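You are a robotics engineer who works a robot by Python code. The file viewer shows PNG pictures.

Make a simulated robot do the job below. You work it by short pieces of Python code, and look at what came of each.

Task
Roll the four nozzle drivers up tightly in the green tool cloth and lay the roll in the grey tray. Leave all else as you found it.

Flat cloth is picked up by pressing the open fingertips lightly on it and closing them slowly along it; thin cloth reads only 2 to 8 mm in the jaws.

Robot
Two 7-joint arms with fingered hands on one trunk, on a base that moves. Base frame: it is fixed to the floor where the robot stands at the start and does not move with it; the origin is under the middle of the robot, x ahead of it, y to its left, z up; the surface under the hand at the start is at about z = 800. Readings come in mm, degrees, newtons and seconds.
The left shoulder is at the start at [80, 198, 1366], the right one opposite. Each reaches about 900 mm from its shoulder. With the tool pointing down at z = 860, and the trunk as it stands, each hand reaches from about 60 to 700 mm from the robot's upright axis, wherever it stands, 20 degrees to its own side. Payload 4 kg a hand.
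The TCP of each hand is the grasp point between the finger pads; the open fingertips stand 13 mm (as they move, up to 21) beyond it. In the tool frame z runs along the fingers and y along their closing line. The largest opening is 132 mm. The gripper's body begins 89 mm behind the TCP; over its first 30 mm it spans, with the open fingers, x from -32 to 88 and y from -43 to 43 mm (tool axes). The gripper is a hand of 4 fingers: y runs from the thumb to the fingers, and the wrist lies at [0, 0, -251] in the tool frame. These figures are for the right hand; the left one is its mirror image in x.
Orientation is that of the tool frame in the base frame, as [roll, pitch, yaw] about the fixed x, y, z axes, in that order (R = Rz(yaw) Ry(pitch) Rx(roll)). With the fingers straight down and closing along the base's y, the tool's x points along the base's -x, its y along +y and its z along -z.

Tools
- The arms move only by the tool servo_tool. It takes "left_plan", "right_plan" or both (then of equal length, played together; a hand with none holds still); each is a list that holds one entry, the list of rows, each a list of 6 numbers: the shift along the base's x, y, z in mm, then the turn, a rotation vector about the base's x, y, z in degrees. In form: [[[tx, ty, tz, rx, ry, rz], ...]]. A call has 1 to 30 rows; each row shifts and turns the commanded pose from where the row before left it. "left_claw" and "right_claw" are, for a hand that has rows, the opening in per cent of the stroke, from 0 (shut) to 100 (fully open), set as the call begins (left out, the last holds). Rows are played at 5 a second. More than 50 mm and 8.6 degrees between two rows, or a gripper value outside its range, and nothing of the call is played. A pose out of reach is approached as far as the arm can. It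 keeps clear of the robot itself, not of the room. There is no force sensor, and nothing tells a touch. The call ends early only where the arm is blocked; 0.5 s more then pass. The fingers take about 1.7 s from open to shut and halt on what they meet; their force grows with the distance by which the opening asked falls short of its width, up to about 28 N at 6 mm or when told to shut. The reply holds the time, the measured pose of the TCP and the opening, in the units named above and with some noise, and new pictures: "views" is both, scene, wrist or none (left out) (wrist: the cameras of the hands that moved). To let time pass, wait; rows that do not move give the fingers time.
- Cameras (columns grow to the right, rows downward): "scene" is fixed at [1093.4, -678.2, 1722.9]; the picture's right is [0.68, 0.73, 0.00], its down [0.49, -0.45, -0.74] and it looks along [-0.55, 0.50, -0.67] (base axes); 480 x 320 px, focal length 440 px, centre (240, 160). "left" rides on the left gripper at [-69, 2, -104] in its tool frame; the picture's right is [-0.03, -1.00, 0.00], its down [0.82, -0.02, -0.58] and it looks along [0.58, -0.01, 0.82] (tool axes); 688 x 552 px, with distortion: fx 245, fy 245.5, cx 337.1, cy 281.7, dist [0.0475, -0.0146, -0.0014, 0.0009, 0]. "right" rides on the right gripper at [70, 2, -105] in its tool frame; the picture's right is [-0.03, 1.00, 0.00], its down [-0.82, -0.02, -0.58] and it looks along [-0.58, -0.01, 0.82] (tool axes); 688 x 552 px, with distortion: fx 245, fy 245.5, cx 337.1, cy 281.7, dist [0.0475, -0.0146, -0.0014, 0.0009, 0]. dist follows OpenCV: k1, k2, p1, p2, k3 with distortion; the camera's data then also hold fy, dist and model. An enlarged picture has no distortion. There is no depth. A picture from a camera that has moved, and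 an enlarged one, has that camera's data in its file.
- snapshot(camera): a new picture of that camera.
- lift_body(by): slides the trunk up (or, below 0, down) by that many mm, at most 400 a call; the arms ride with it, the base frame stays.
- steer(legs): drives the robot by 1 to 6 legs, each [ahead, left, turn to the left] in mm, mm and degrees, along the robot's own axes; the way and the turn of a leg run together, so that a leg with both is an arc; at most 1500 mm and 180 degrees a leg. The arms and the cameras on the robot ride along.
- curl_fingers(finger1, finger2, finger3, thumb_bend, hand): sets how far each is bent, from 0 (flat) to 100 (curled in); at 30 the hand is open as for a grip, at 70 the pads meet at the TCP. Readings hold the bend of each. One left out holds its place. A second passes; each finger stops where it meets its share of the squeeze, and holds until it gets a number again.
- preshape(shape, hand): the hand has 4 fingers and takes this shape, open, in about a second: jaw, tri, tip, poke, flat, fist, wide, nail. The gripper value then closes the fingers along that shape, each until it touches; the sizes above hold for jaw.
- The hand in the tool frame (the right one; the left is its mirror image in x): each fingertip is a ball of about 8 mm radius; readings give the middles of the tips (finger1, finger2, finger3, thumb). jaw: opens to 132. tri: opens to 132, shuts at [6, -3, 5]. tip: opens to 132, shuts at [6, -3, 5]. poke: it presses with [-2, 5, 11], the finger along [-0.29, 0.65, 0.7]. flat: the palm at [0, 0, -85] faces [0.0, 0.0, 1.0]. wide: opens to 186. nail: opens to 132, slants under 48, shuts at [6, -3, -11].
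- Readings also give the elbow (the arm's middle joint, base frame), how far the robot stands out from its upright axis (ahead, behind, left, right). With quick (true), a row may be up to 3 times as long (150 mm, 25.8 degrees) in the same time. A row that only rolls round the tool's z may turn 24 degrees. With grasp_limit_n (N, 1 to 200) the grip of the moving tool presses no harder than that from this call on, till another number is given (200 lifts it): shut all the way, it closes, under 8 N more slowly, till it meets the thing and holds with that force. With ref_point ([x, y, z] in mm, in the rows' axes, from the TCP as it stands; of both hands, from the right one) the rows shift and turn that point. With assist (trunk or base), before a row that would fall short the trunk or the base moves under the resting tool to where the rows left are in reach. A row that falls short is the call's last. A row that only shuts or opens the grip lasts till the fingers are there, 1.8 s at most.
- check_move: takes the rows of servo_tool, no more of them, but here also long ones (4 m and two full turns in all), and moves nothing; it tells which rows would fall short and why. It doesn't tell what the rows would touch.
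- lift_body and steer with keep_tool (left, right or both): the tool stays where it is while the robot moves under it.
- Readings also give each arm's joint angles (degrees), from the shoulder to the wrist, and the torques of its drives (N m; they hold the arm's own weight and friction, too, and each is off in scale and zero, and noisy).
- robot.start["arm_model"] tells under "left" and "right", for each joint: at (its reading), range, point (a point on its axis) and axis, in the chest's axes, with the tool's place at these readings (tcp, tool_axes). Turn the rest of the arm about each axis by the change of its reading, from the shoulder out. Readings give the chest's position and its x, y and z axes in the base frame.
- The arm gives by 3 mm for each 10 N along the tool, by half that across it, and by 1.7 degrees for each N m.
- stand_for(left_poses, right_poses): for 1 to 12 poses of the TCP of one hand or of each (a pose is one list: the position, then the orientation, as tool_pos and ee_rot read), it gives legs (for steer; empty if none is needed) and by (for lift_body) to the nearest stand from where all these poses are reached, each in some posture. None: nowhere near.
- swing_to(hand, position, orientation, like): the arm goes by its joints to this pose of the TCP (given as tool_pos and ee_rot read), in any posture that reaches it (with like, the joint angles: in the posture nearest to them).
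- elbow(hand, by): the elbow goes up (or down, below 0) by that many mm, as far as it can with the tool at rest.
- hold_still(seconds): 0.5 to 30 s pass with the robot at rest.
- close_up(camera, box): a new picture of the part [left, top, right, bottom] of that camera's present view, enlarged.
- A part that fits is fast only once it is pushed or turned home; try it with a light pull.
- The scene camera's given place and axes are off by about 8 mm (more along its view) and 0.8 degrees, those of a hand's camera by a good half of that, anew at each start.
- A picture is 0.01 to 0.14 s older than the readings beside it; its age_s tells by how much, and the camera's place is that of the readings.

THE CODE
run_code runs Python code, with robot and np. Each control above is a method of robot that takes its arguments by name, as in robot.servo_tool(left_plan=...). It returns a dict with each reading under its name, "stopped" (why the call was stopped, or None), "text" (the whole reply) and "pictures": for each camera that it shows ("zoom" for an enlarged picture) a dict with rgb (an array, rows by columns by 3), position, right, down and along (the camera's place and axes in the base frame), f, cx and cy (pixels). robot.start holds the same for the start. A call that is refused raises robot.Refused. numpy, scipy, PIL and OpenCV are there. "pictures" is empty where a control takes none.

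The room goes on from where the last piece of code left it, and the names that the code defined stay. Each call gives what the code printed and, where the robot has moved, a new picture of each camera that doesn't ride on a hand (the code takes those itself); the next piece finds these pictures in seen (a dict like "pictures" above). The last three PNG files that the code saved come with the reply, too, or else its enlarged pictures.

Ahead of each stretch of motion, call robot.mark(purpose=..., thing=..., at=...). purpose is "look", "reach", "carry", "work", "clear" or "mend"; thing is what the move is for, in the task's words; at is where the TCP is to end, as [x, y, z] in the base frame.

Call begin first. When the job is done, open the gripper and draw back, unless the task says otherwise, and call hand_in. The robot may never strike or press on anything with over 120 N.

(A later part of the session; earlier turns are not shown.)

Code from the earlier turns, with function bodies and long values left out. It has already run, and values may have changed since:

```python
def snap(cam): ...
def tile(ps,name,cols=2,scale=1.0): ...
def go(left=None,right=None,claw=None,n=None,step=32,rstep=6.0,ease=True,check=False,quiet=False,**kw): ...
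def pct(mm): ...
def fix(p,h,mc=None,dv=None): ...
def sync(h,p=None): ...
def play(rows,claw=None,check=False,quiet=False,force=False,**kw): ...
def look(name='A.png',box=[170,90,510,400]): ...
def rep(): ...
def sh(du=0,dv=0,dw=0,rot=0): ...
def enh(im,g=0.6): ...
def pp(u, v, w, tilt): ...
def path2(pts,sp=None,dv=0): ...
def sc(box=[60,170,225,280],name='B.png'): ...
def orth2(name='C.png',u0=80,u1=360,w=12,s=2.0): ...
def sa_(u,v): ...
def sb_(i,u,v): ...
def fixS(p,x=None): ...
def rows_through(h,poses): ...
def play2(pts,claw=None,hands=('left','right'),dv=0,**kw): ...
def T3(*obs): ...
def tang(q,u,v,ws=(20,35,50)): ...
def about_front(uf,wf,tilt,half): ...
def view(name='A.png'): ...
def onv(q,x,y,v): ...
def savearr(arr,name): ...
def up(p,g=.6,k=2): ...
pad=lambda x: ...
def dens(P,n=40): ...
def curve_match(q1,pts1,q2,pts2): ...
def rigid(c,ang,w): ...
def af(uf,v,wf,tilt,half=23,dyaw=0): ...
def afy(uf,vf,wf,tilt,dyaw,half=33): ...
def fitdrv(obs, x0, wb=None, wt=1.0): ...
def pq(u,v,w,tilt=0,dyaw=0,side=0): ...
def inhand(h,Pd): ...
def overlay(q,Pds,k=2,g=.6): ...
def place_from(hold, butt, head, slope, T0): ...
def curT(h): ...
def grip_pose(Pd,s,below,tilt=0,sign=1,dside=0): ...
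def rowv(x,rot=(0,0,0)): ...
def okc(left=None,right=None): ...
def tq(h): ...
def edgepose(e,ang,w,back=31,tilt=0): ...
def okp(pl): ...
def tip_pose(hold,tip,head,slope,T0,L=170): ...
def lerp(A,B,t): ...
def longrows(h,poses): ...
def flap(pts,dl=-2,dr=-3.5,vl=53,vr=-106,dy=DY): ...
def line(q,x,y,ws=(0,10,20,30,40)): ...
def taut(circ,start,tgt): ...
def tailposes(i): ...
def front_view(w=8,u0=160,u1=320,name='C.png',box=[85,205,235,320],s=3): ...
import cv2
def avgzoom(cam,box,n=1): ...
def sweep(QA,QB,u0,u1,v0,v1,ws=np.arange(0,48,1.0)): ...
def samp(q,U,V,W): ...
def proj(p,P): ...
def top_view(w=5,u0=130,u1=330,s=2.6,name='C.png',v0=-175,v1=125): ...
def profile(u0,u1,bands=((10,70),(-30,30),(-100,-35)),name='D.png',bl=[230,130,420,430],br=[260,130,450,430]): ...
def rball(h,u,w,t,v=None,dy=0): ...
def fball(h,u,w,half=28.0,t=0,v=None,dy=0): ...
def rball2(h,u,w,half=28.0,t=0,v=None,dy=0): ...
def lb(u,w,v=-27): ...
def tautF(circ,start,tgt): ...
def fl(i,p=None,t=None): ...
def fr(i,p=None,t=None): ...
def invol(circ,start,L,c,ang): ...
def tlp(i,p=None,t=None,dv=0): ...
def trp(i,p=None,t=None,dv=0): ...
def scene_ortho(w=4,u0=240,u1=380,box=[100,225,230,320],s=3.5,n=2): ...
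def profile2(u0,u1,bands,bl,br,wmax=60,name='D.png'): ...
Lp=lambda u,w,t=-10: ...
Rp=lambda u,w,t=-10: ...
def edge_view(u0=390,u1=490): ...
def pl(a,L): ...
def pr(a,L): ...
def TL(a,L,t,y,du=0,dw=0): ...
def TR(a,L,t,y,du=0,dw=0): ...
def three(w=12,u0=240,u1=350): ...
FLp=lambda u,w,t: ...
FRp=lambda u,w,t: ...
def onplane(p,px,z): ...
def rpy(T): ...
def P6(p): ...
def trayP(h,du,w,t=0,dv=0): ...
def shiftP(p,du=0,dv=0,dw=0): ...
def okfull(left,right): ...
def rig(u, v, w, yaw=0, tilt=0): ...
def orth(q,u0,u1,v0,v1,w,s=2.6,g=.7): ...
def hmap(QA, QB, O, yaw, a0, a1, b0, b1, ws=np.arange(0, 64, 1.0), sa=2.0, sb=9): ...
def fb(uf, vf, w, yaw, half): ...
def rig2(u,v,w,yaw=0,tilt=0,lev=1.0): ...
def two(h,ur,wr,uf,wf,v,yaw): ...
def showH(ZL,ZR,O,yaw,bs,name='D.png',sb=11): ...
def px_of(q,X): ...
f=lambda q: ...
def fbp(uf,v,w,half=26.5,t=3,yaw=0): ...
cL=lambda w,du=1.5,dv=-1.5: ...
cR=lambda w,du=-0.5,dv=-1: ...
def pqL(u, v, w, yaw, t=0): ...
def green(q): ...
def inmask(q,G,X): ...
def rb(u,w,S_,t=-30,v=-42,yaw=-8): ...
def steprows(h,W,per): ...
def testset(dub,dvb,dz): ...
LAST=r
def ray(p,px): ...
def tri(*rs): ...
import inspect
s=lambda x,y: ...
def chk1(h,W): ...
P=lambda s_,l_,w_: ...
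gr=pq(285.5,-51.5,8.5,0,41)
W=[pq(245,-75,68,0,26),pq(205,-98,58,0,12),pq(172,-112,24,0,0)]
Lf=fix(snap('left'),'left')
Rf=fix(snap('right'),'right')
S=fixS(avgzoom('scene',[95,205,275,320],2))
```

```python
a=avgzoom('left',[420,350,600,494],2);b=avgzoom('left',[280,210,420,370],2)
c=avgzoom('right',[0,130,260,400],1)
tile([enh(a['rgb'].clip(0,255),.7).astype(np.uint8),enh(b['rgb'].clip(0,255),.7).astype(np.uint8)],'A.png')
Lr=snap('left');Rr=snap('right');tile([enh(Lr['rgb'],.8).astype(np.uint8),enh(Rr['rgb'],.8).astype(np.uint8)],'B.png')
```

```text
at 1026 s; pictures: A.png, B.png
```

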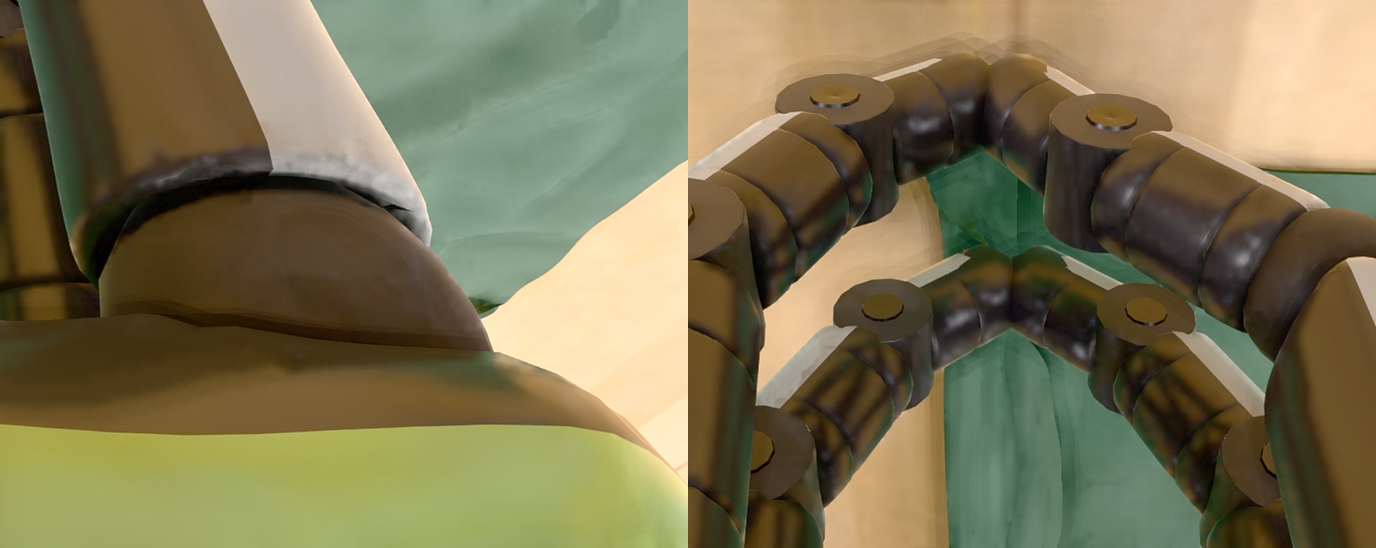

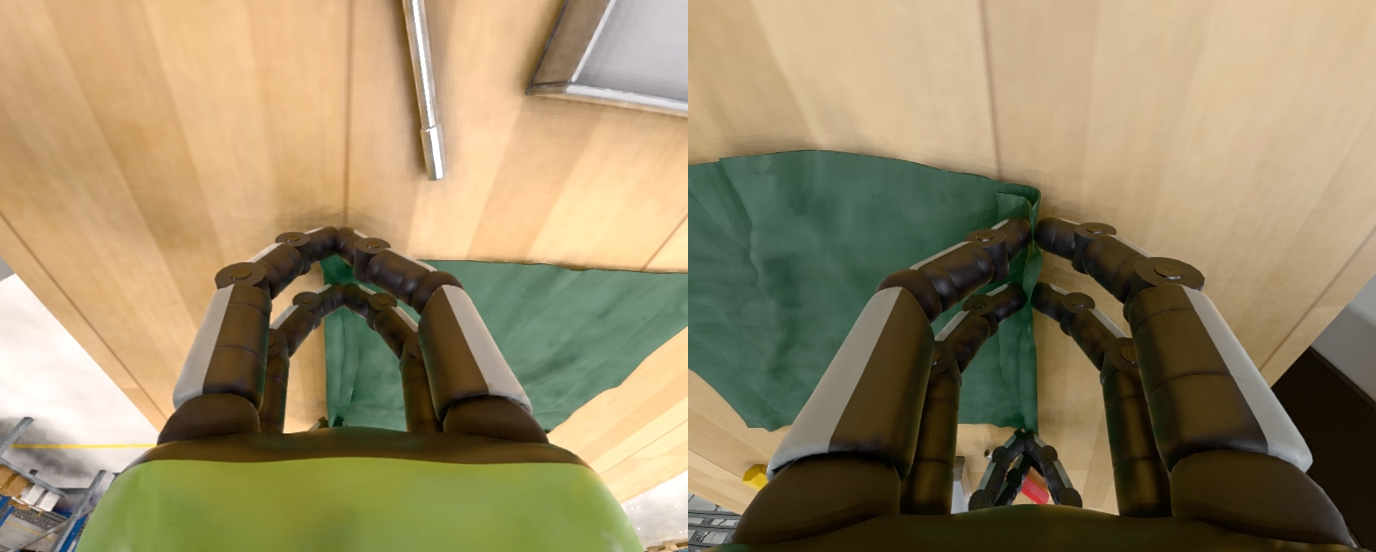

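```python
for ue in (100,110,120):
    print(ue,okc(left=[pq(185,62,22,0,0),pq(180,62,11,0,0),pq(ue,62,10,0,0)],right=[pq(168,-112,14,0,0),pq(160,-112,12,0,0),pq(ue,-112,11,0,0)]))
print(LAST['left_elbow'] if 'left_elbow' in LAST else [k for k in LAST if 'elbow' in k])
```

```text
100 right hand would fall short: row 3, 4, 5, 6 (row 3: the arm would meet the robot's body; short by 14.0 mm and 0.0 degrees; no clea
110 right hand would fall short: row 3, 4, 5, 6 (row 3: the arm would meet the robot's body; short by 9.0 mm and 0.0 degrees; no clear
120 right hand would fall short: row 3, 4, 5, 6 (row 3: the arm would meet the robot's body; short by 10.0 mm and 0.0 degrees; no clea
[266.3, -15.3, 1016.3]
at 1029 s; pictures: scene
```

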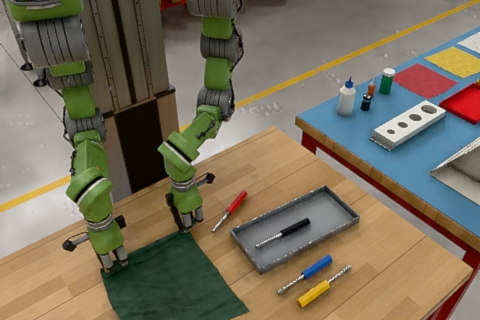

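```python
def fb(uf,v,w,t,half=15,yaw=0): return pq(uf-half*np.cos(np.radians(t)),v,w+half*np.sin(np.radians(t)),t,yaw)
for t in (12,20,28):
  for ue in (112,):
    print(t,ue,okc(left=[fb(200,62,24,t),fb(196,62,11,t),fb(ue,62,10,t)],right=[fb(180,-112,16,t),fb(172,-112,12,t),fb(ue,-112,11,t)]))
```

```text
12 112 right hand would fall short: row 8 (row 8: the arm would meet the robot's body; short by 7.0 mm and 0.0 degrees; the last pose is 
20 112 right hand would fall short: row 6, 7, 8, 9 (row 6: the arm would meet the robot's body; short by 16.0 mm and 1.0 degrees; the las
28 112 right hand would fall short: row 7, 8, 9, 10, 11 (row 7: the arm would meet the robot's body; short by 1.0 mm and 4.0 degrees; the
at 1032 s; pictures: scene
```

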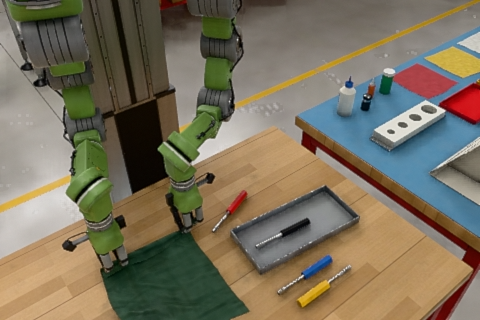

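```python
robot.mark(purpose='mend',thing='green tool cloth, brush out the near hem',at=[float(x) for x in fb(125,-110,11,12)[0]])
r=go(left=[fb(203,55,26,12)],right=[pq(180,-108,16,10,0)],claw={'left':pct(14)},n=4,quiet=True)
r=go(left=[fb(200,55,10.5,12)],right=[fb(196,-108,12.5,12)],claw={'right':pct(16)},n=6,quiet=True)
rep()
r=go(left=[fb(118,55,9.5,12)],right=[fb(126,-110,11.5,12)],n=9,quiet=True)
a,b=view('A.png');rep()
S=fixS(avgzoom('scene',[85,205,265,320],2))
savearr(cv2.resize(enh(S['rgb'].clip(0,255),.75),None,fx=2,fy=2,interpolation=cv2.INTER_CUBIC),'B.png')
```

```text
left tcp [183.9  54.2  18.8] cmd [186.4  55.   18.7] open 13.4 tips [[168.0, 36.0, 18.0], [169.0, 72.0, 17.0], [198.0, 36.0, 9.0], [197.0, 72.0, 11.0]] tq [9.71, 11.09, 5.32]
right tcp [ 180.3 -105.5   20.6] cmd [ 182.4 -108.    20.7] open 16.7 tips [[164.0, -123.0, 19.0], [164.0, -87.0, 19.0], [196.0, -124.0, 12.0], [195.0, -88.0, 12.0]] tq [2.51, 9.25, 5.49]
left pos [ 407.  -306.3  821.1] err [45.4 -5.1  3.2] rot err [-0.1 -0.1  0.2] open 13.4 
  tips [[-17.7, 14.7, 4.6], [17.8, 15.0, 4.2], [18.0, -15.2, 6.4], [-17.6, -14.7, 4.5]] 
  q [-51.8, -9.8, 34.8, 80.4, 130.2, 147.5, -5.4] elbow [289.9, -55.1, 1022.2]
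right pos [ 392.8 -469.9  819.7] err [40.5 -3.8 -0.2] rot err [0.1 0.3 0. ] open 16.7 
  tips [[17.9, 15.7, 4.6], [-18.3, 16.0, 5.1], [-17.9, -16.1, 4.9], [18.9, -16.9, 5.3]] 
  q [16.1, -41.6, 46.6, 97.6, 113.0, 152.1, -79.8] elbow [159.1, -364.8, 1036.5]
t 1037.7 stopped stopped in row 6 (right hand): the arm was blocked (arm near the robot's body); the commanded pose is now the measured one chest [156.6, -183.5, 1323.6] base [154.8, -182.8, -5.1]
t: 1037.7
left_tool_pos: [407.0, -306.3, 821.1]
left_ee_rot: [168.1, -0.1, -95.8]
left_opening: 13.4
left_shape: jaw
left_bend: [66.0, 66.0, 66.0, 66.0]
left_fingertips: [[-17.7, 14.7, 4.6], [17.8, 15.0, 4.2], [18.0, -15.2, 6.4], [-17.6, -14.7, 4.5]]
left_joint angles: [-51.8, -9.8, 34.8, 80.4, 130.2, 147.5, -5.4]
left_joint torques: [-1.32, 9.22, 10.94, 5.03, 0.08, 0.33, -0.04]
left_elbow: [289.9, -55.1, 1022.2]
right_tool_pos: [392.8, -469.9, 819.7]
right_ee_rot: [167.7, 0.1, -96.0]
right_opening: 16.7
right_shape: jaw
right_bend: [65.0, 65.0, 65.0, 65.0]
right_fingertips: [[17.9, 15.7, 4.6], [-18.3, 16.0, 5.1], [-17.9, -16.1, 4.9], [18.9, -16.9, 5.3]]
right_joint angles: [16.1, -41.6, 46.6, 97.6, 113.0, 152.1, -79.8]
right_joint torques: [-0.68, 0.25, 8.49, 5.14, -0.18, 0.08, 0.21]
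right_elbow: [159.1, -364.8, 1036.5]
left joints allow a turn about the tool's z of: [180.0, -190.0]
right joints allow a turn about the tool's z of: [260.0, 0.0]
trunk travel left (down, up): [-734.0, 106.0]
robot x, y, heading: [154.8, -182.8, -5.1]
stands out: [371.0, 275.0, 302.0, 360.0]
chest position: [156.6, -183.5, 1323.6]
chest axes: [[0.9961, -0.088, -0.0015], [0.088, 0.9961, 0.001], [0.0014, -0.0011, 1.0]]
stopped in row 6 (right hand): the arm was blocked (arm near the robot's body); the commanded pose is now the measured one
Traceback (most recent call last):
  File "code8", line 49, in go
    return play(rows,claw,check,quiet,**kw)
  File "code61", line 10, in play
    return _play2(rows,claw,False,quiet,**kw)
  File "code46", line 4, in play
    r=_play(rows,claw,check,quiet,**kw)
  File "code8", line 43, in play
    if r['stopped']: print(r['text']); raise RuntimeError('stopped')
                                       ^^^^^^^^^^^^^^^^^^^^^^^^^^^^^
RuntimeError: stopped
at 1038 s; pictures: scene
```

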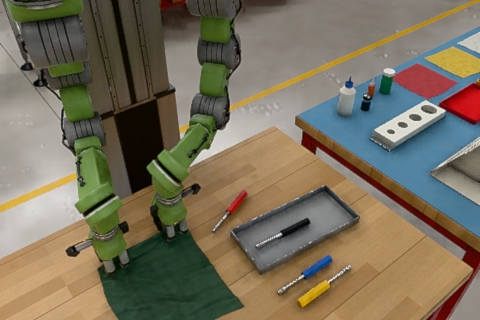

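```python
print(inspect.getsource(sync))
sync()
rep()
a,b=view('A.png')
S=fixS(avgzoom('scene',[85,205,265,320],2))
savearr(cv2.resize(enh(S['rgb'].clip(0,255),.75),None,fx=2,fy=2,interpolation=cv2.INTER_CUBIC),'B.png')
```

```text
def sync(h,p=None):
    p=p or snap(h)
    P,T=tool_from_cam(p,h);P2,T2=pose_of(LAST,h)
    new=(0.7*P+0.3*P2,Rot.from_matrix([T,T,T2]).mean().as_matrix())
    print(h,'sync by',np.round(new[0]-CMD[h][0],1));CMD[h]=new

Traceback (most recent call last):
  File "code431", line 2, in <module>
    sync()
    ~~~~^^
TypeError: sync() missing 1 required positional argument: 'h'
at 1038 s; pictures: none, as the robot has not moved
```

```python
print(LAST['t'])
sync('left');sync('right')
rep()
a,b=view('A.png')
S=fixS(avgzoom('scene',[85,205,265,320],2))
savearr(cv2.resize(enh(S['rgb'].clip(0,255),.75),None,fx=2,fy=2,interpolation=cv2.INTER_CUBIC),'B.png')
```

```text
1037.7
left sync by [46.7 -4.3  2.8]
right sync by [40.6 -4.6 -0.8]
left tcp [150.1  54.7  20.9] cmd [151.3  55.6  20.5] open 13.4 tips [[135.0, 37.0, 20.0], [135.0, 72.0, 19.0], [164.0, 37.0, 12.0], [164.0, 72.0, 13.0]] tq [9.22, 10.94, 5.03]
right tcp [ 153.1 -109.5   19.5] cmd [ 153.3 -110.3   18.9] open 16.7 tips [[137.0, -127.0, 18.0], [136.0, -91.0, 18.0], [168.0, -128.0, 11.0], [168.0, -92.0, 11.0]] tq [0.25, 8.49, 5.14]
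at 1038 s; pictures: A.png, B.png
```

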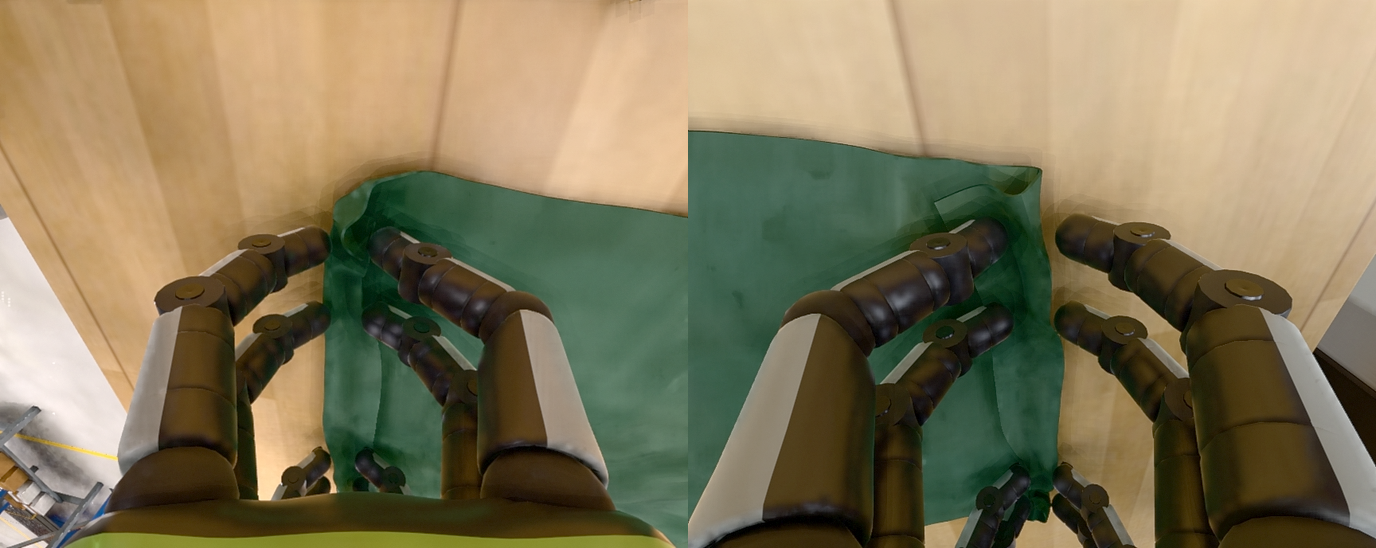

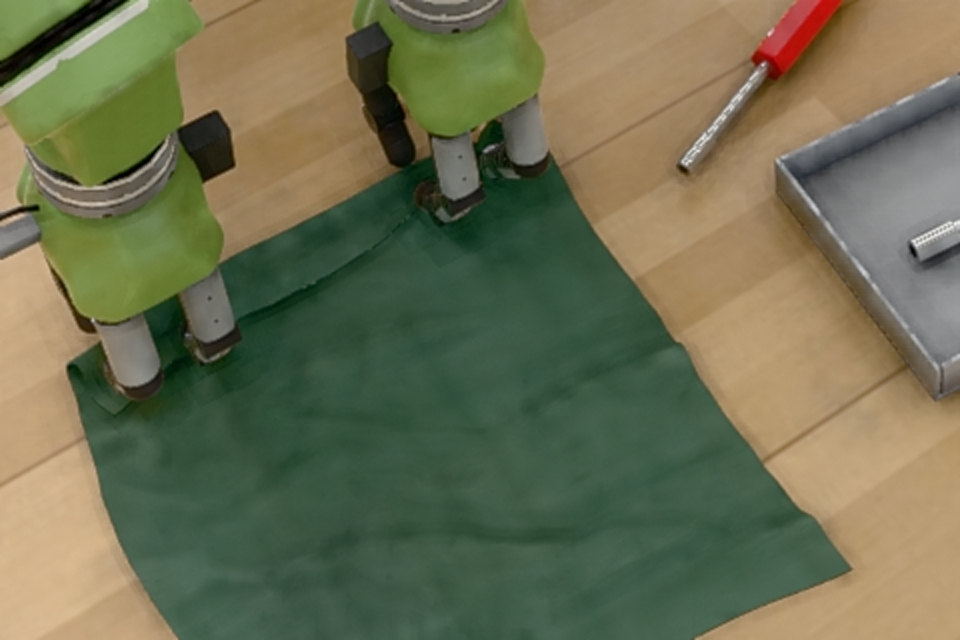

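```python
robot.mark(purpose='mend',thing='green tool cloth, draw flat and into place',at=[float(x) for x in pq(405,50,9,0,0)[0]])
r=go(left=[pq(160,56,42,10,0),pq(280,55,65,3,0),pq(400,52,55,0,0)],right=[pq(162,-110,42,10,0),pq(270,-110,65,3,0),pq(380,-105,55,0,0)],claw={'left':pct(6),'right':pct(6)},n=12,quiet=True)
a,b=view('A.png');rep()
Lf=fix(snap('left'),'left');Rf=fix(snap('right'),'right')
savearr(np.vstack([orth(q,300,480,-190,130,2,2.8) for q in (Lf,Rf)]),'C.png')
print(LAST['right_elbow'],LAST['right_joint angles'])
```

```text
left pos [ 407.5 -305.7  820.7] err [-247.7   29.4  -39.7] rot err [ 1.1 11.8  0.3] open 9.5 
  tips [[-18.3, 6.3, 1.1], [17.9, 6.0, 1.8], [17.7, -5.5, 2.5], [-17.4, -8.2, 3.6]] 
  q [-51.8, -10.1, 35.5, 80.4, 129.5, 148.4, -6.1] elbow [291.8, -56.8, 1018.8]
right pos [ 392.5 -469.7  819.2] err [-226.4   19.4  -41.2] rot err [ 1.4 12.1  0. ] open 9.1 
  tips [[17.4, 8.2, 3.4], [-17.8, 8.2, 4.2], [-17.6, -9.6, 3.7], [18.4, -10.8, 4.3]] 
  q [16.1, -41.1, 45.8, 98.5, 111.5, 153.8, -81.3] elbow [161.4, -363.3, 1029.4]
t 1038.7 stopped stopped in row 2 (right hand): the arm was blocked (arm near the robot's body); the commanded pose is now the measured one chest [155.0, -184.0, 1321.4] base [154.9, -182.8, -5.0]
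t: 1038.7
left_tool_pos: [407.5, -305.7, 820.7]
left_ee_rot: [168.1, -0.1, -95.7]
left_opening: 9.5
left_shape: jaw
left_bend: [72.0, 72.0, 72.0, 67.0]
left_fingertips: [[-18.3, 6.3, 1.1], [17.9, 6.0, 1.8], [17.7, -5.5, 2.5], [-17.4, -8.2, 3.6]]
left_joint angles: [-51.8, -10.1, 35.5, 80.4, 129.5, 148.4, -6.1]
left_joint torques: [-0.8, 8.27, 10.66, 5.72, 0.19, 0.17, 0.0]
left_elbow: [291.8, -56.8, 1018.8]
right_tool_pos: [392.5, -469.7, 819.2]
right_ee_rot: [167.8, 0.1, -96.0]
right_opening: 9.1
right_shape: jaw
right_bend: [70.0, 70.0, 70.0, 67.0]
right_fingertips: [[17.4, 8.2, 3.4], [-17.8, 8.2, 4.2], [-17.6, -9.6, 3.7], [18.4, -10.8, 4.3]]
right_joint angles: [16.1, -41.1, 45.8, 98.5, 111.5, 153.8, -81.3]
right_joint torques: [-0.58, 1.14, 8.51, 5.26, -0.05, 0.02, 0.19]
right_elbow: [161.4, -363.3, 1029.4]
left joints allow a turn about the tool's z of: [180.0, -190.0]
right joints allow a turn about the tool's z of: [260.0, 0.0]
trunk travel left (down, up): [-730.0, 110.0]
robot x, y, heading: [154.9, -182.8, -5.0]
stands out: [370.0, 275.0, 303.0, 360.0]
chest position: [155.0, -184.0, 1321.4]
chest axes: [[0.9961, -0.088, -0.0008], [0.088, 0.9961, 0.0008], [0.0007, -0.0008, 1.0]]
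stopped in row 2 (right hand): the arm was blocked (arm near the robot's body); the commanded pose is now the measured one
Traceback (most recent call last):
  File "code8", line 49, in go
    return play(rows,claw,check,quiet,**kw)
  File "code61", line 10, in play
    return _play2(rows,claw,False,quiet,**kw)
  File "code46", line 4, in play
    r=_play(rows,claw,check,quiet,**kw)
  File "code8", line 43, in play
    if r['stopped']: print(r['text']); raise RuntimeError('stopped')
                                       ^^^^^^^^^^^^^^^^^^^^^^^^^^^^^
RuntimeError: stopped
at 1039 s; pictures: scene
```

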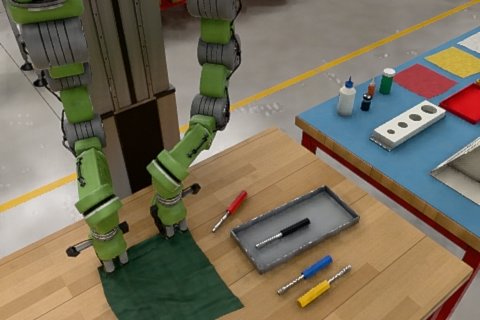

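```python
robot.mark(purpose='mend',thing='right elbow, clear of the trunk',at=[float(x) for x in LAST['right_tool_pos']])
r=robot.elbow(hand='right',by=60)
print(r['stopped'],r['right_elbow'],r['right_joint angles'],r['right_tool_pos'],r['chest position'] if 'chest position' in r else '')
LAST=r
sync('left');sync('right');rep()
a,b=view('A.png')
```

```text
None [161.4, -363.3, 1029.4] [16.1, -41.1, 45.8, 98.5, 111.6, 153.8, -81.3] [392.6, -469.7, 819.3] [155.0, -184.0, 1321.4]
left sync by [-247.7   30.7  -38.8]
right sync by [-226.2   18.6  -41.7]
left tcp [150.5  55.3  20.5] cmd [150.5  56.6  21.4] open 6.0 tips [[144.0, 37.0, 19.0], [144.0, 73.0, 19.0], [157.0, 37.0, 16.0], [158.0, 73.0, 15.0]] tq [8.83, 11.07, 5.44]
right tcp [ 152.9 -109.3   19.1] cmd [ 153.1 -110.1   18.5] open 4.9 tips [[144.0, -92.0, 16.0], [145.0, -128.0, 16.0], [160.0, -128.0, 13.0], [160.0, -91.0, 13.0]] tq [1.27, 8.83, 4.99]
at 1041 s; pictures: scene, A.png
```

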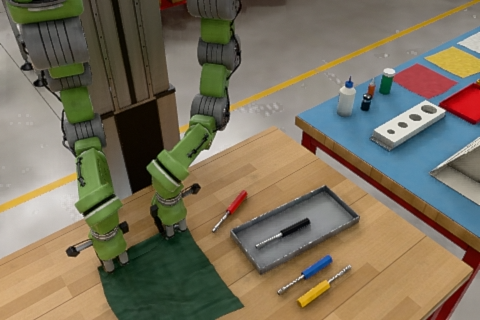

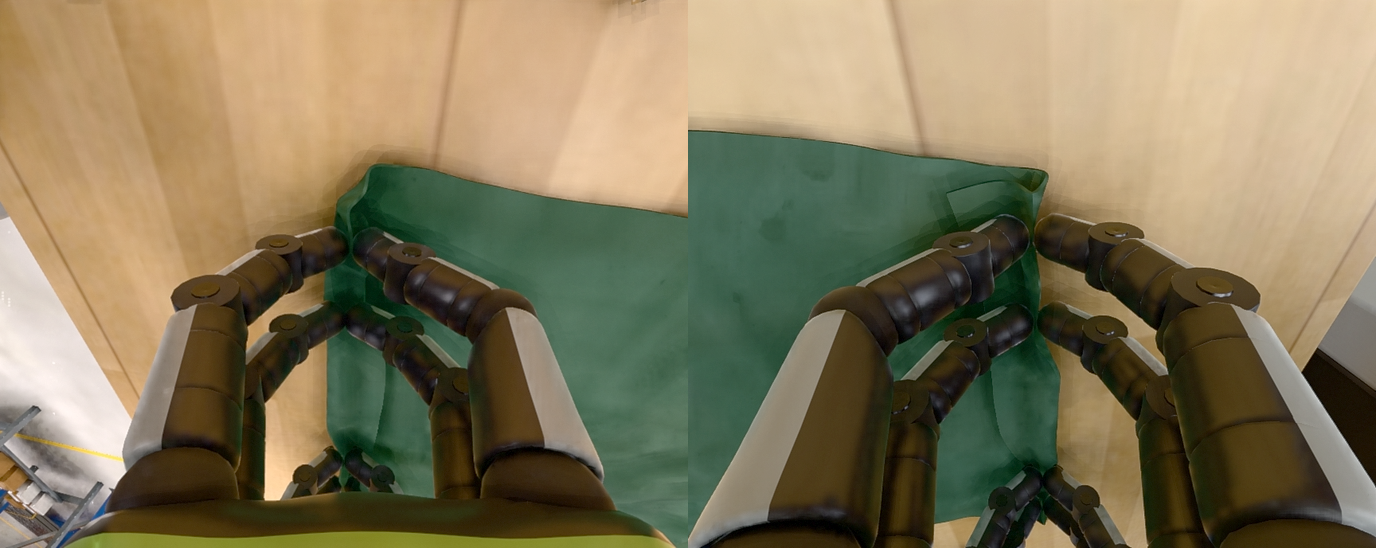

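```python
print(r['text'][-300:])
r=play({'left':[sh()]*3,'right':[sh()]*3},claw={'left':pct(18),'right':pct(18)},quiet=True)
try:
    r=go(left=[pq(160,56,20,3,0),pq(190,56,30,0,0)],right=[pq(163,-112,18,3,0),pq(192,-114,28,0,0)],n=5,quiet=True)
    rep();print(LAST['right_elbow'],LAST['right_joint angles'])
except RuntimeError as e: print(e)
a,b=view('A.png')
```

```text
, approached as far as the arm can: row 1
trunk travel left (down, up): [-730.0, 110.0]
robot x, y, heading: [154.9, -182.8, -5.0]
stands out: [370.0, 275.0, 303.0, 360.0]
chest position: [155.0, -184.0, 1321.4]
chest axes: [[0.9961, -0.088, -0.0008], [0.088, 0.9961, 0.0007], [0.0007, -0.0008, 1.0]]
left tcp [192.5  53.3  34.9] cmd [190.   56.   35.2] open 18.1 tips [[176.0, 35.0, 30.0], [175.0, 71.0, 31.0], [210.0, 35.0, 31.0], [209.0, 71.0, 30.0]] tq [7.6, 11.29, 5.8]
right tcp [ 192.8 -111.1   32.9] cmd [ 192.  -114.    33.2] open 17.6 tips [[176.0, -129.0, 27.0], [175.0, -93.0, 27.0], [209.0, -131.0, 27.0], [209.0, -93.0, 29.0]] tq [1.39, 8.23, 5.51]
[153.2, -359.4, 1017.3] [17.6, -36.9, 36.0, 110.3, 125.4, 140.9, -71.2]
at 1045 s; pictures: scene, A.png
```

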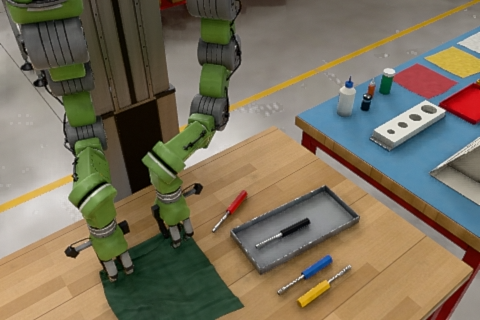

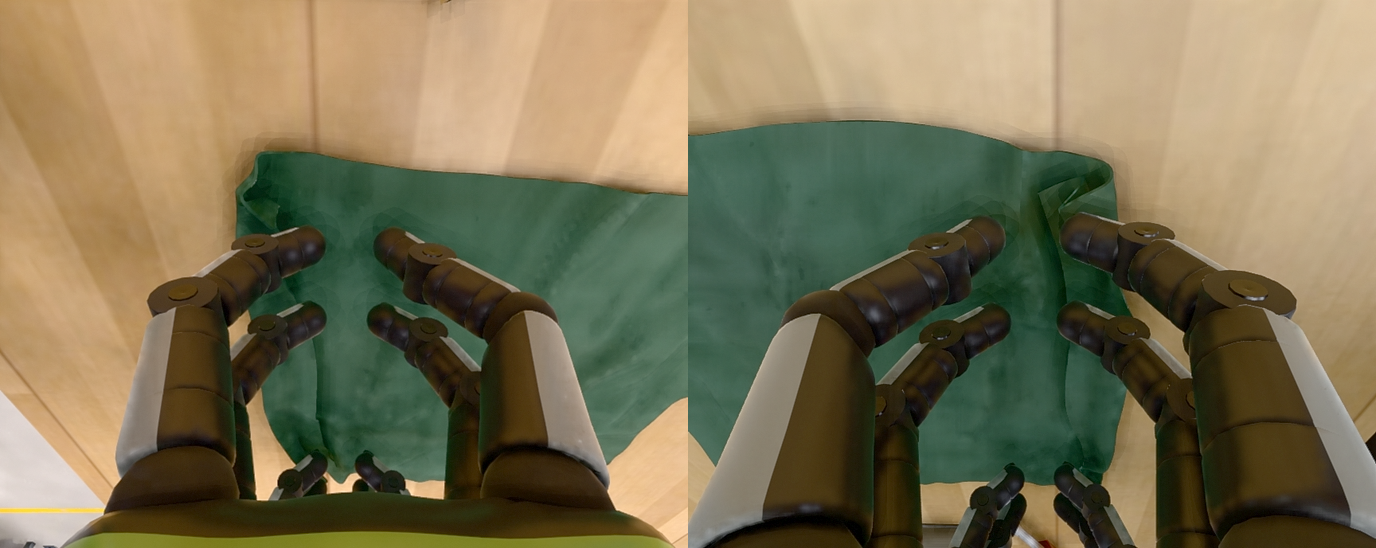

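```python
robot.mark(purpose='mend',thing='green tool cloth, draw flat and into place',at=[float(x) for x in pq(405,50,9,0,0)[0]])
r=go(left=[pq(290,55,55,0,0),pq(400,52,55,0,0)],right=[pq(280,-112,50,0,0),pq(380,-105,55,0,0)],claw={'left':pct(6),'right':pct(6)},n=10,quiet=True)
a,b=view('A.png');rep()
Lf=fix(snap('left'),'left');Rf=fix(snap('right'),'right')
savearr(np.vstack([orth(q,300,480,-190,130,2,2.8) for q in (Lf,Rf)]),'C.png')
print(LAST['right_elbow'],LAST['right_joint angles'])
```

```text
left tcp [400.2  48.8  60.9] cmd [400.   52.   60.2] open 6.7 tips [[391.0, 31.0, 56.0], [389.0, 67.0, 56.0], [411.0, 31.0, 56.0], [411.0, 67.0, 56.0]] tq [15.64, 12.79, 5.89]
right tcp [ 380.6 -103.    58.9] cmd [ 380.  -105.    60.2] open 5.5 tips [[369.0, -121.0, 53.0], [369.0, -85.0, 53.0], [391.0, -123.0, 54.0], [391.0, -85.0, 54.0]] tq [10.67, 11.24, 5.46]
[328.0, -416.2, 1032.3] [9.0, -2.5, 35.8, 78.4, 121.9, 145.5, -66.1]
at 1048 s; pictures: scene, A.png, C.png
```

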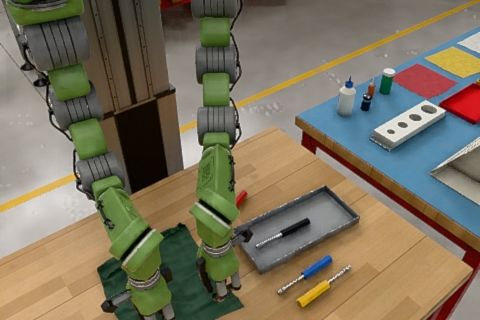

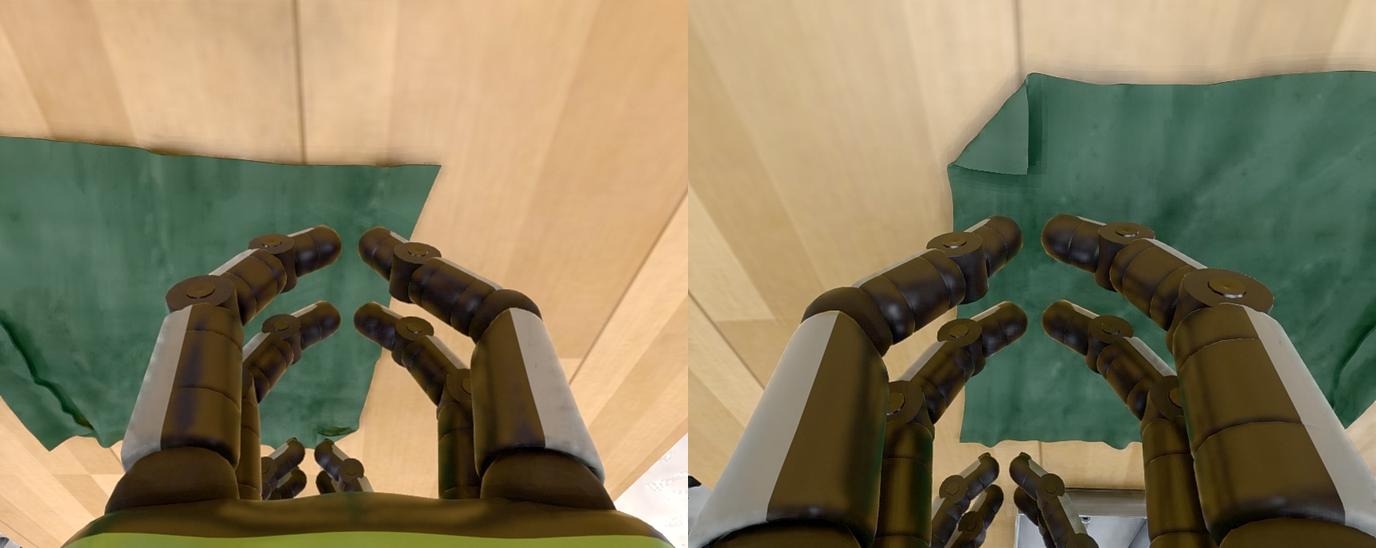

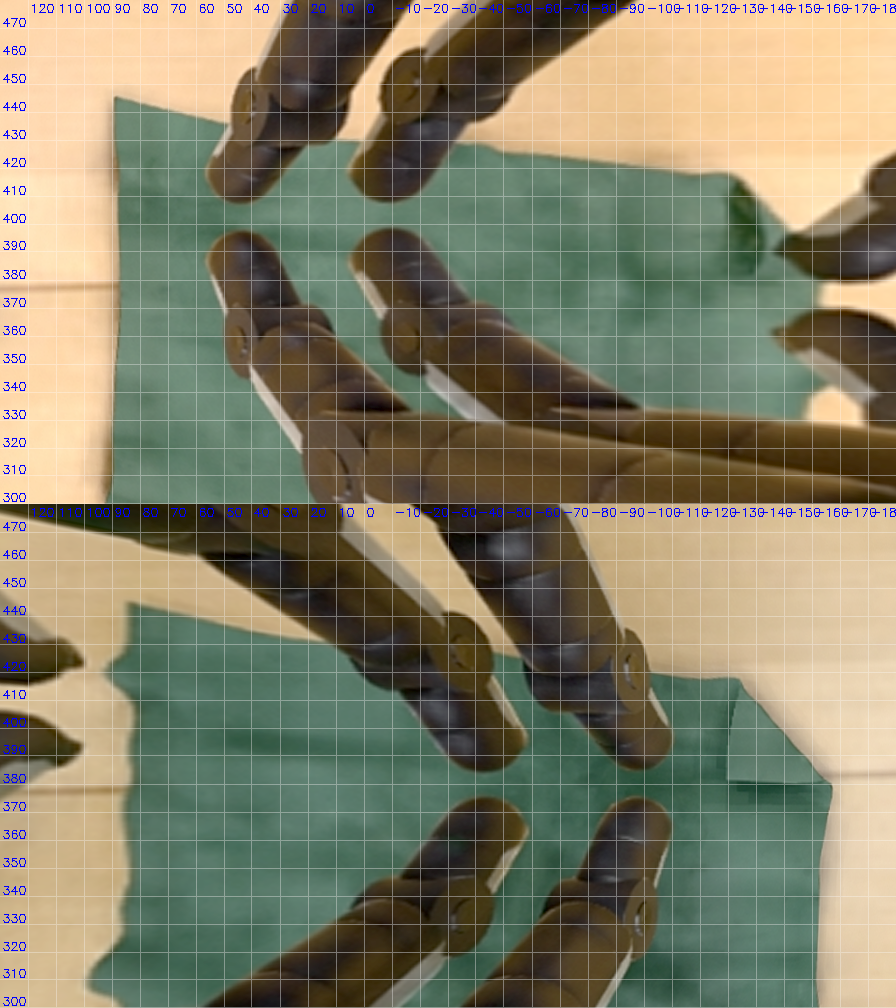

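```python
r=go(left=[pq(412,55,25,0,0),pq(412,55,7.5,0,0)],right=[pq(392,-92,25,0,0),pq(392,-92,8,0,0)],n=6,quiet=True)
rep()
r=go(left=[pq(452,93,7.5,0,2)],right=[pq(450,-54,8,0,2)],n=9,quiet=True)
a,b=view('A.png');rep()
Lf=fix(snap('left'),'left');Rf=fix(snap('right'),'right');S=fixS(avgzoom('scene',[95,205,275,320],2))
savearr(np.hstack([orth(q,120,520,-170,170,2,1.5) for q in (Lf,Rf,S)]),'C.png')
savearr(cv2.resize(enh(S['rgb'].clip(0,255),.75),None,fx=2,fy=2,interpolation=cv2.INTER_CUBIC),'B.png')
```

```text
left tcp [413.2  52.5  15. ] cmd [412.   55.   12.7] open 7.0 tips [[404.0, 34.0, 10.0], [402.0, 70.0, 10.0], [424.0, 34.0, 10.0], [424.0, 71.0, 10.0]] tq [12.91, 8.81, 3.04]
right tcp [392.4 -90.4  14.5] cmd [392.  -92.   13.2] open 5.7 tips [[381.0, -108.0, 9.0], [381.0, -72.0, 9.0], [403.0, -111.0, 10.0], [403.0, -72.0, 10.0]] tq [10.2, 9.3, 4.13]
left tcp [452.9  91.9  15.1] cmd [452.   93.   12.7] open 6.9 tips [[443.0, 73.0, 11.0], [441.0, 110.0, 9.0], [464.0, 111.0, 9.0], [466.0, 74.0, 9.0]] tq [13.74, 9.44, 4.27]
right tcp [449.6 -52.3  15.3] cmd [450.  -54.   13.2] open 5.7 tips [[439.0, -71.0, 10.0], [439.0, -35.0, 10.0], [461.0, -70.0, 11.0], [460.0, -34.0, 10.0]] tq [12.17, 10.37, 4.61]
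at 1052 s; pictures: scene, A.png, C.png, B.png
```

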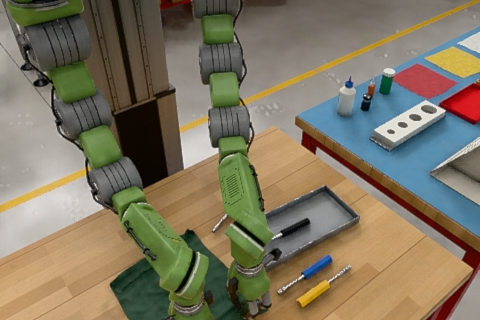

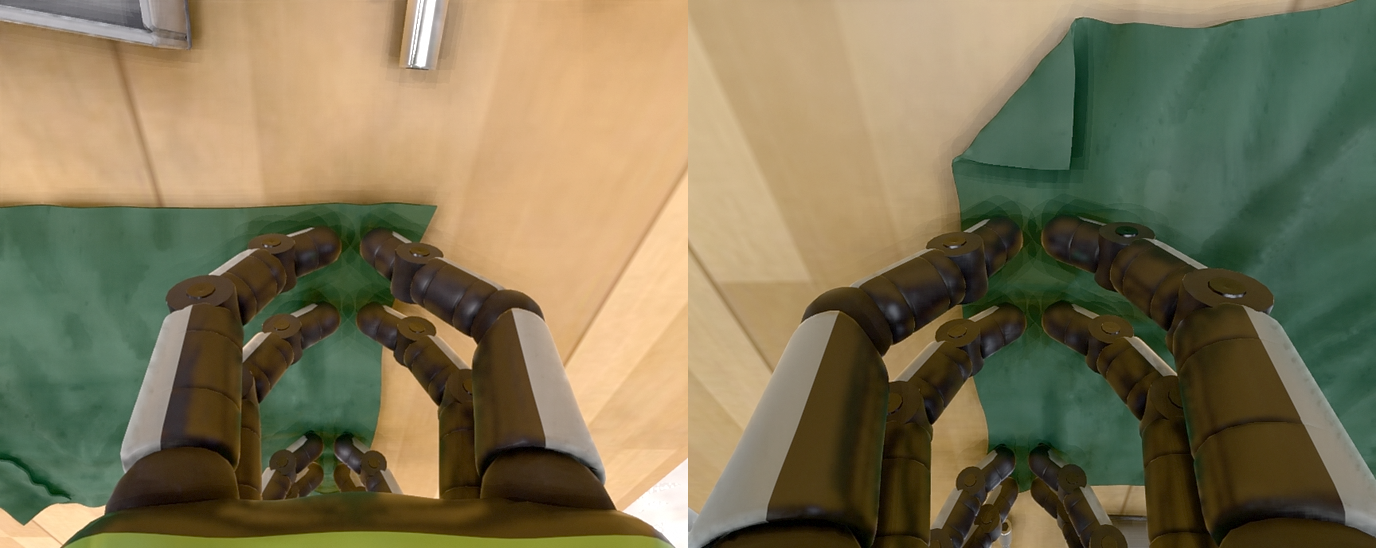

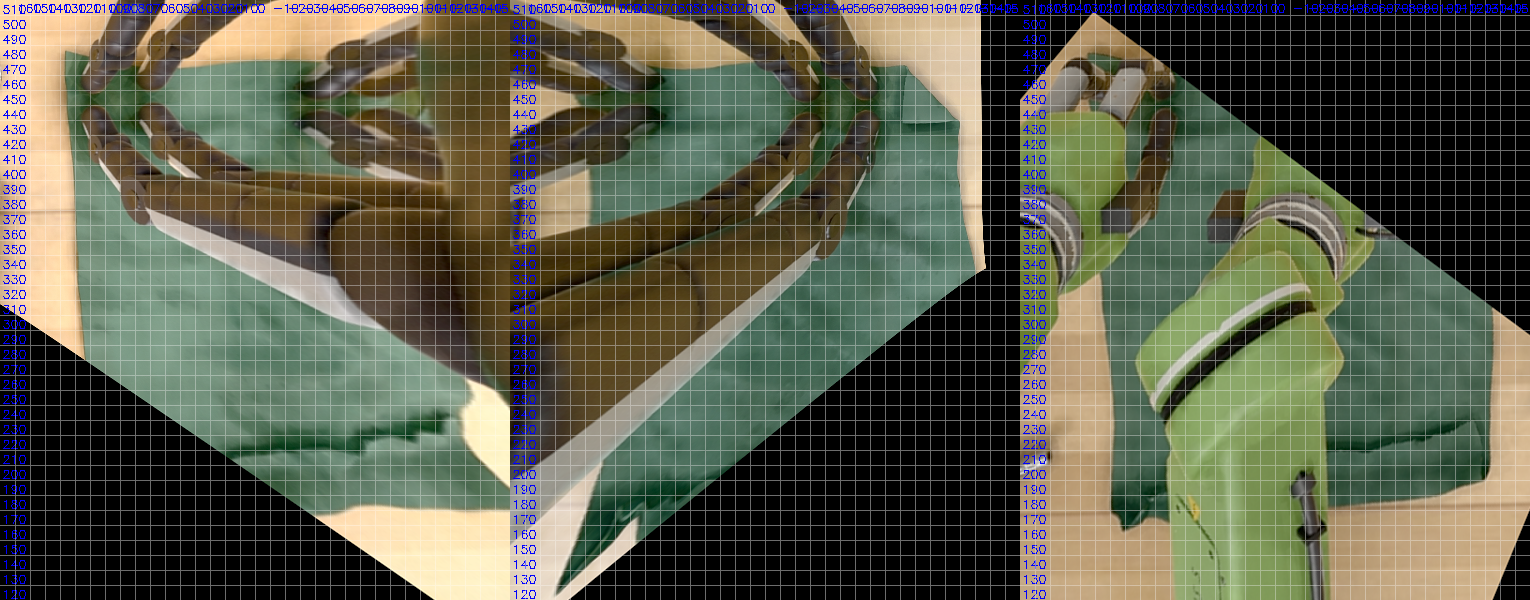

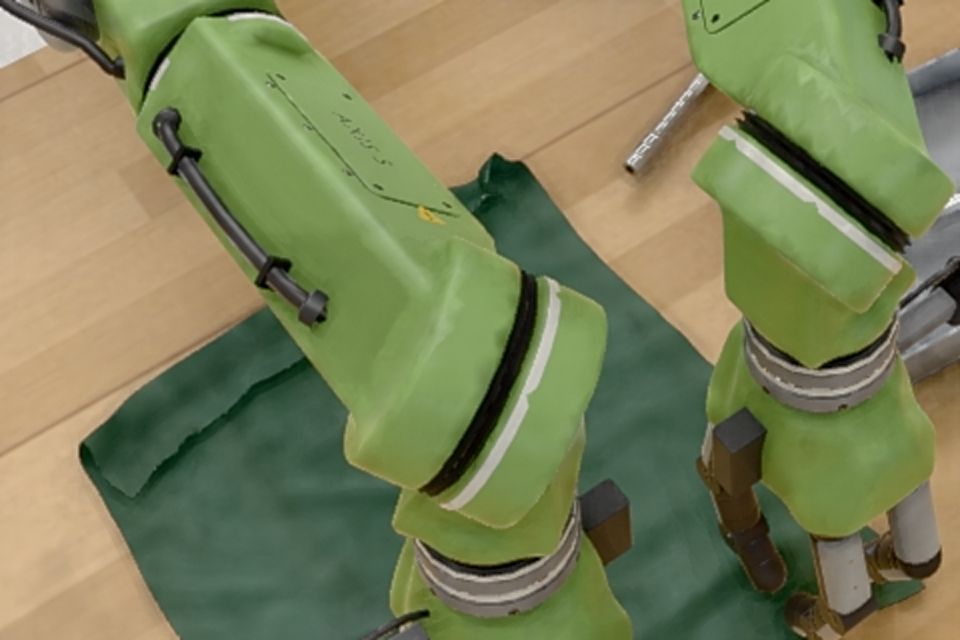

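```python
robot.mark(purpose='mend',thing='green tool cloth, brush out the dog-ear',at=[float(x) for x in pq(474,-120,11,0,0)[0]])
r=play({'right':steprows('right',[pq(446,-54,17,0,0),pq(424,-56,16,0,0),pq(424,-57,11.5,0,0),pq(455,-95,11.5,0,0),pq(477,-122,11,0,0),pq(478,-124,32,0,0)],[1,2,1,4,3,2])},quiet=True)
a,b=view('A.png');rep()
```

```text
left tcp [453.3  92.4  14.9] cmd [452.   93.   12.7] open 6.1 tips [[444.0, 74.0, 11.0], [441.0, 111.0, 9.0], [465.0, 75.0, 10.0], [463.0, 111.0, 10.0]] tq [14.87, 10.41, 4.06]
right tcp [ 478.  -122.9   37.1] cmd [ 478.  -124.    37.2] open 5.1 tips [[467.0, -141.0, 31.0], [467.0, -105.0, 33.0], [489.0, -141.0, 31.0], [488.0, -105.0, 32.0]] tq [16.52, 12.7, 5.24]
at 1055 s; pictures: scene, A.png
```

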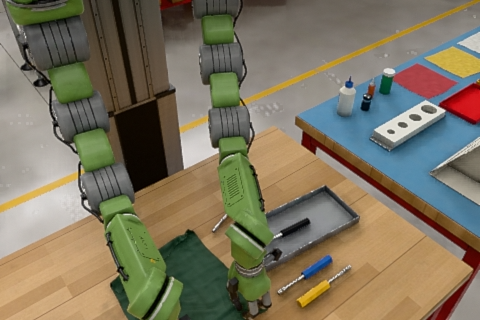

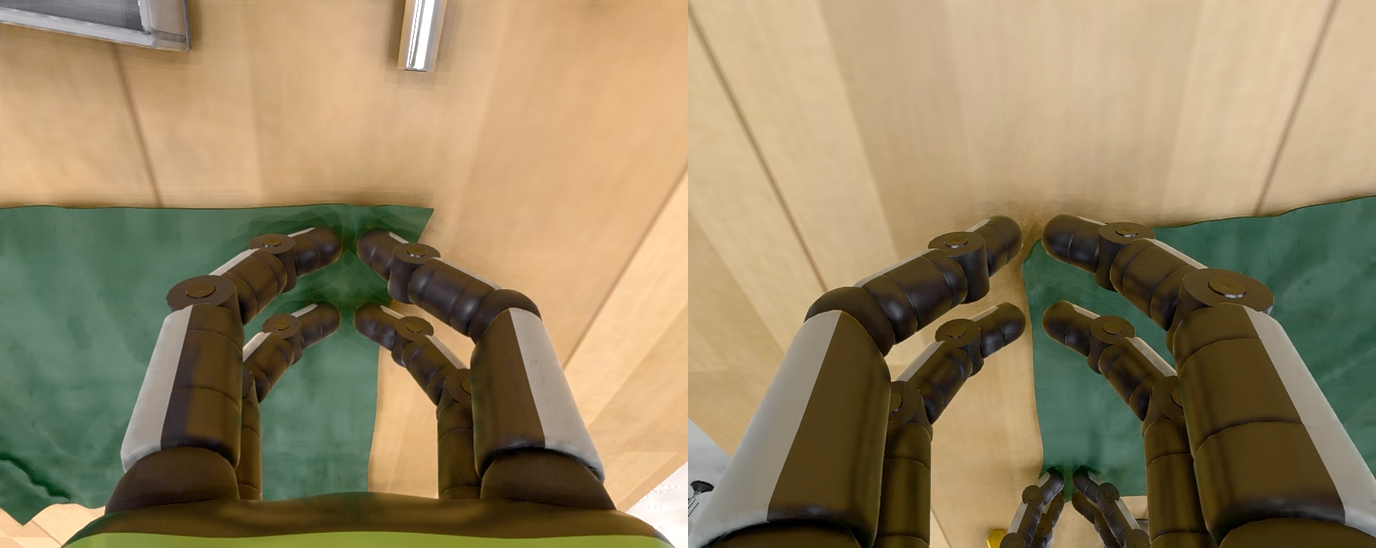

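```python
robot.mark(purpose='mend',thing='green tool cloth, brush out the near hem',at=[float(x) for x in pq(200,-55,15,-5,0)[0]])
r=go(right=[pq(400,-90,55,0,0),pq(300,-55,45,-5,3)],claw={'right':pct(90)},n=9,quiet=True)
a,b=view('A.png');rep()
Lf=fix(snap('left'),'left');Rf=fix(snap('right'),'right');S=fixS(avgzoom('scene',[95,205,235,310],2))
savearr(np.vstack([orth(q,140,280,-170,130,6,3) for q in (Rf,S)]),'C.png')
savearr(cv2.resize(enh(S['rgb'].clip(0,255),.75),None,fx=2,fy=2,interpolation=cv2.INTER_CUBIC),'B.png')
print(chk1('right',[pq(295,-55,16,-5,3),pq(195,-60,16,-5,3)]))
```

```text
left tcp [452.6  91.3  14.5] cmd [452.   93.   12.7] open 6.1 tips [[443.0, 73.0, 9.0], [440.0, 109.0, 9.0], [464.0, 74.0, 9.0], [462.0, 110.0, 9.0]] tq [14.18, 9.99, 3.72]
right tcp [299.6 -54.2  49.4] cmd [299.5 -55.   50.2] open 88.9 tips [[249.0, -75.0, 39.0], [247.0, -39.0, 39.0], [353.0, -70.0, 49.0], [352.0, -34.0, 48.0]] tq [5.57, 9.77, 5.25]
(6, 'ok')
at 1057 s; pictures: scene, A.png, C.png, B.png
```

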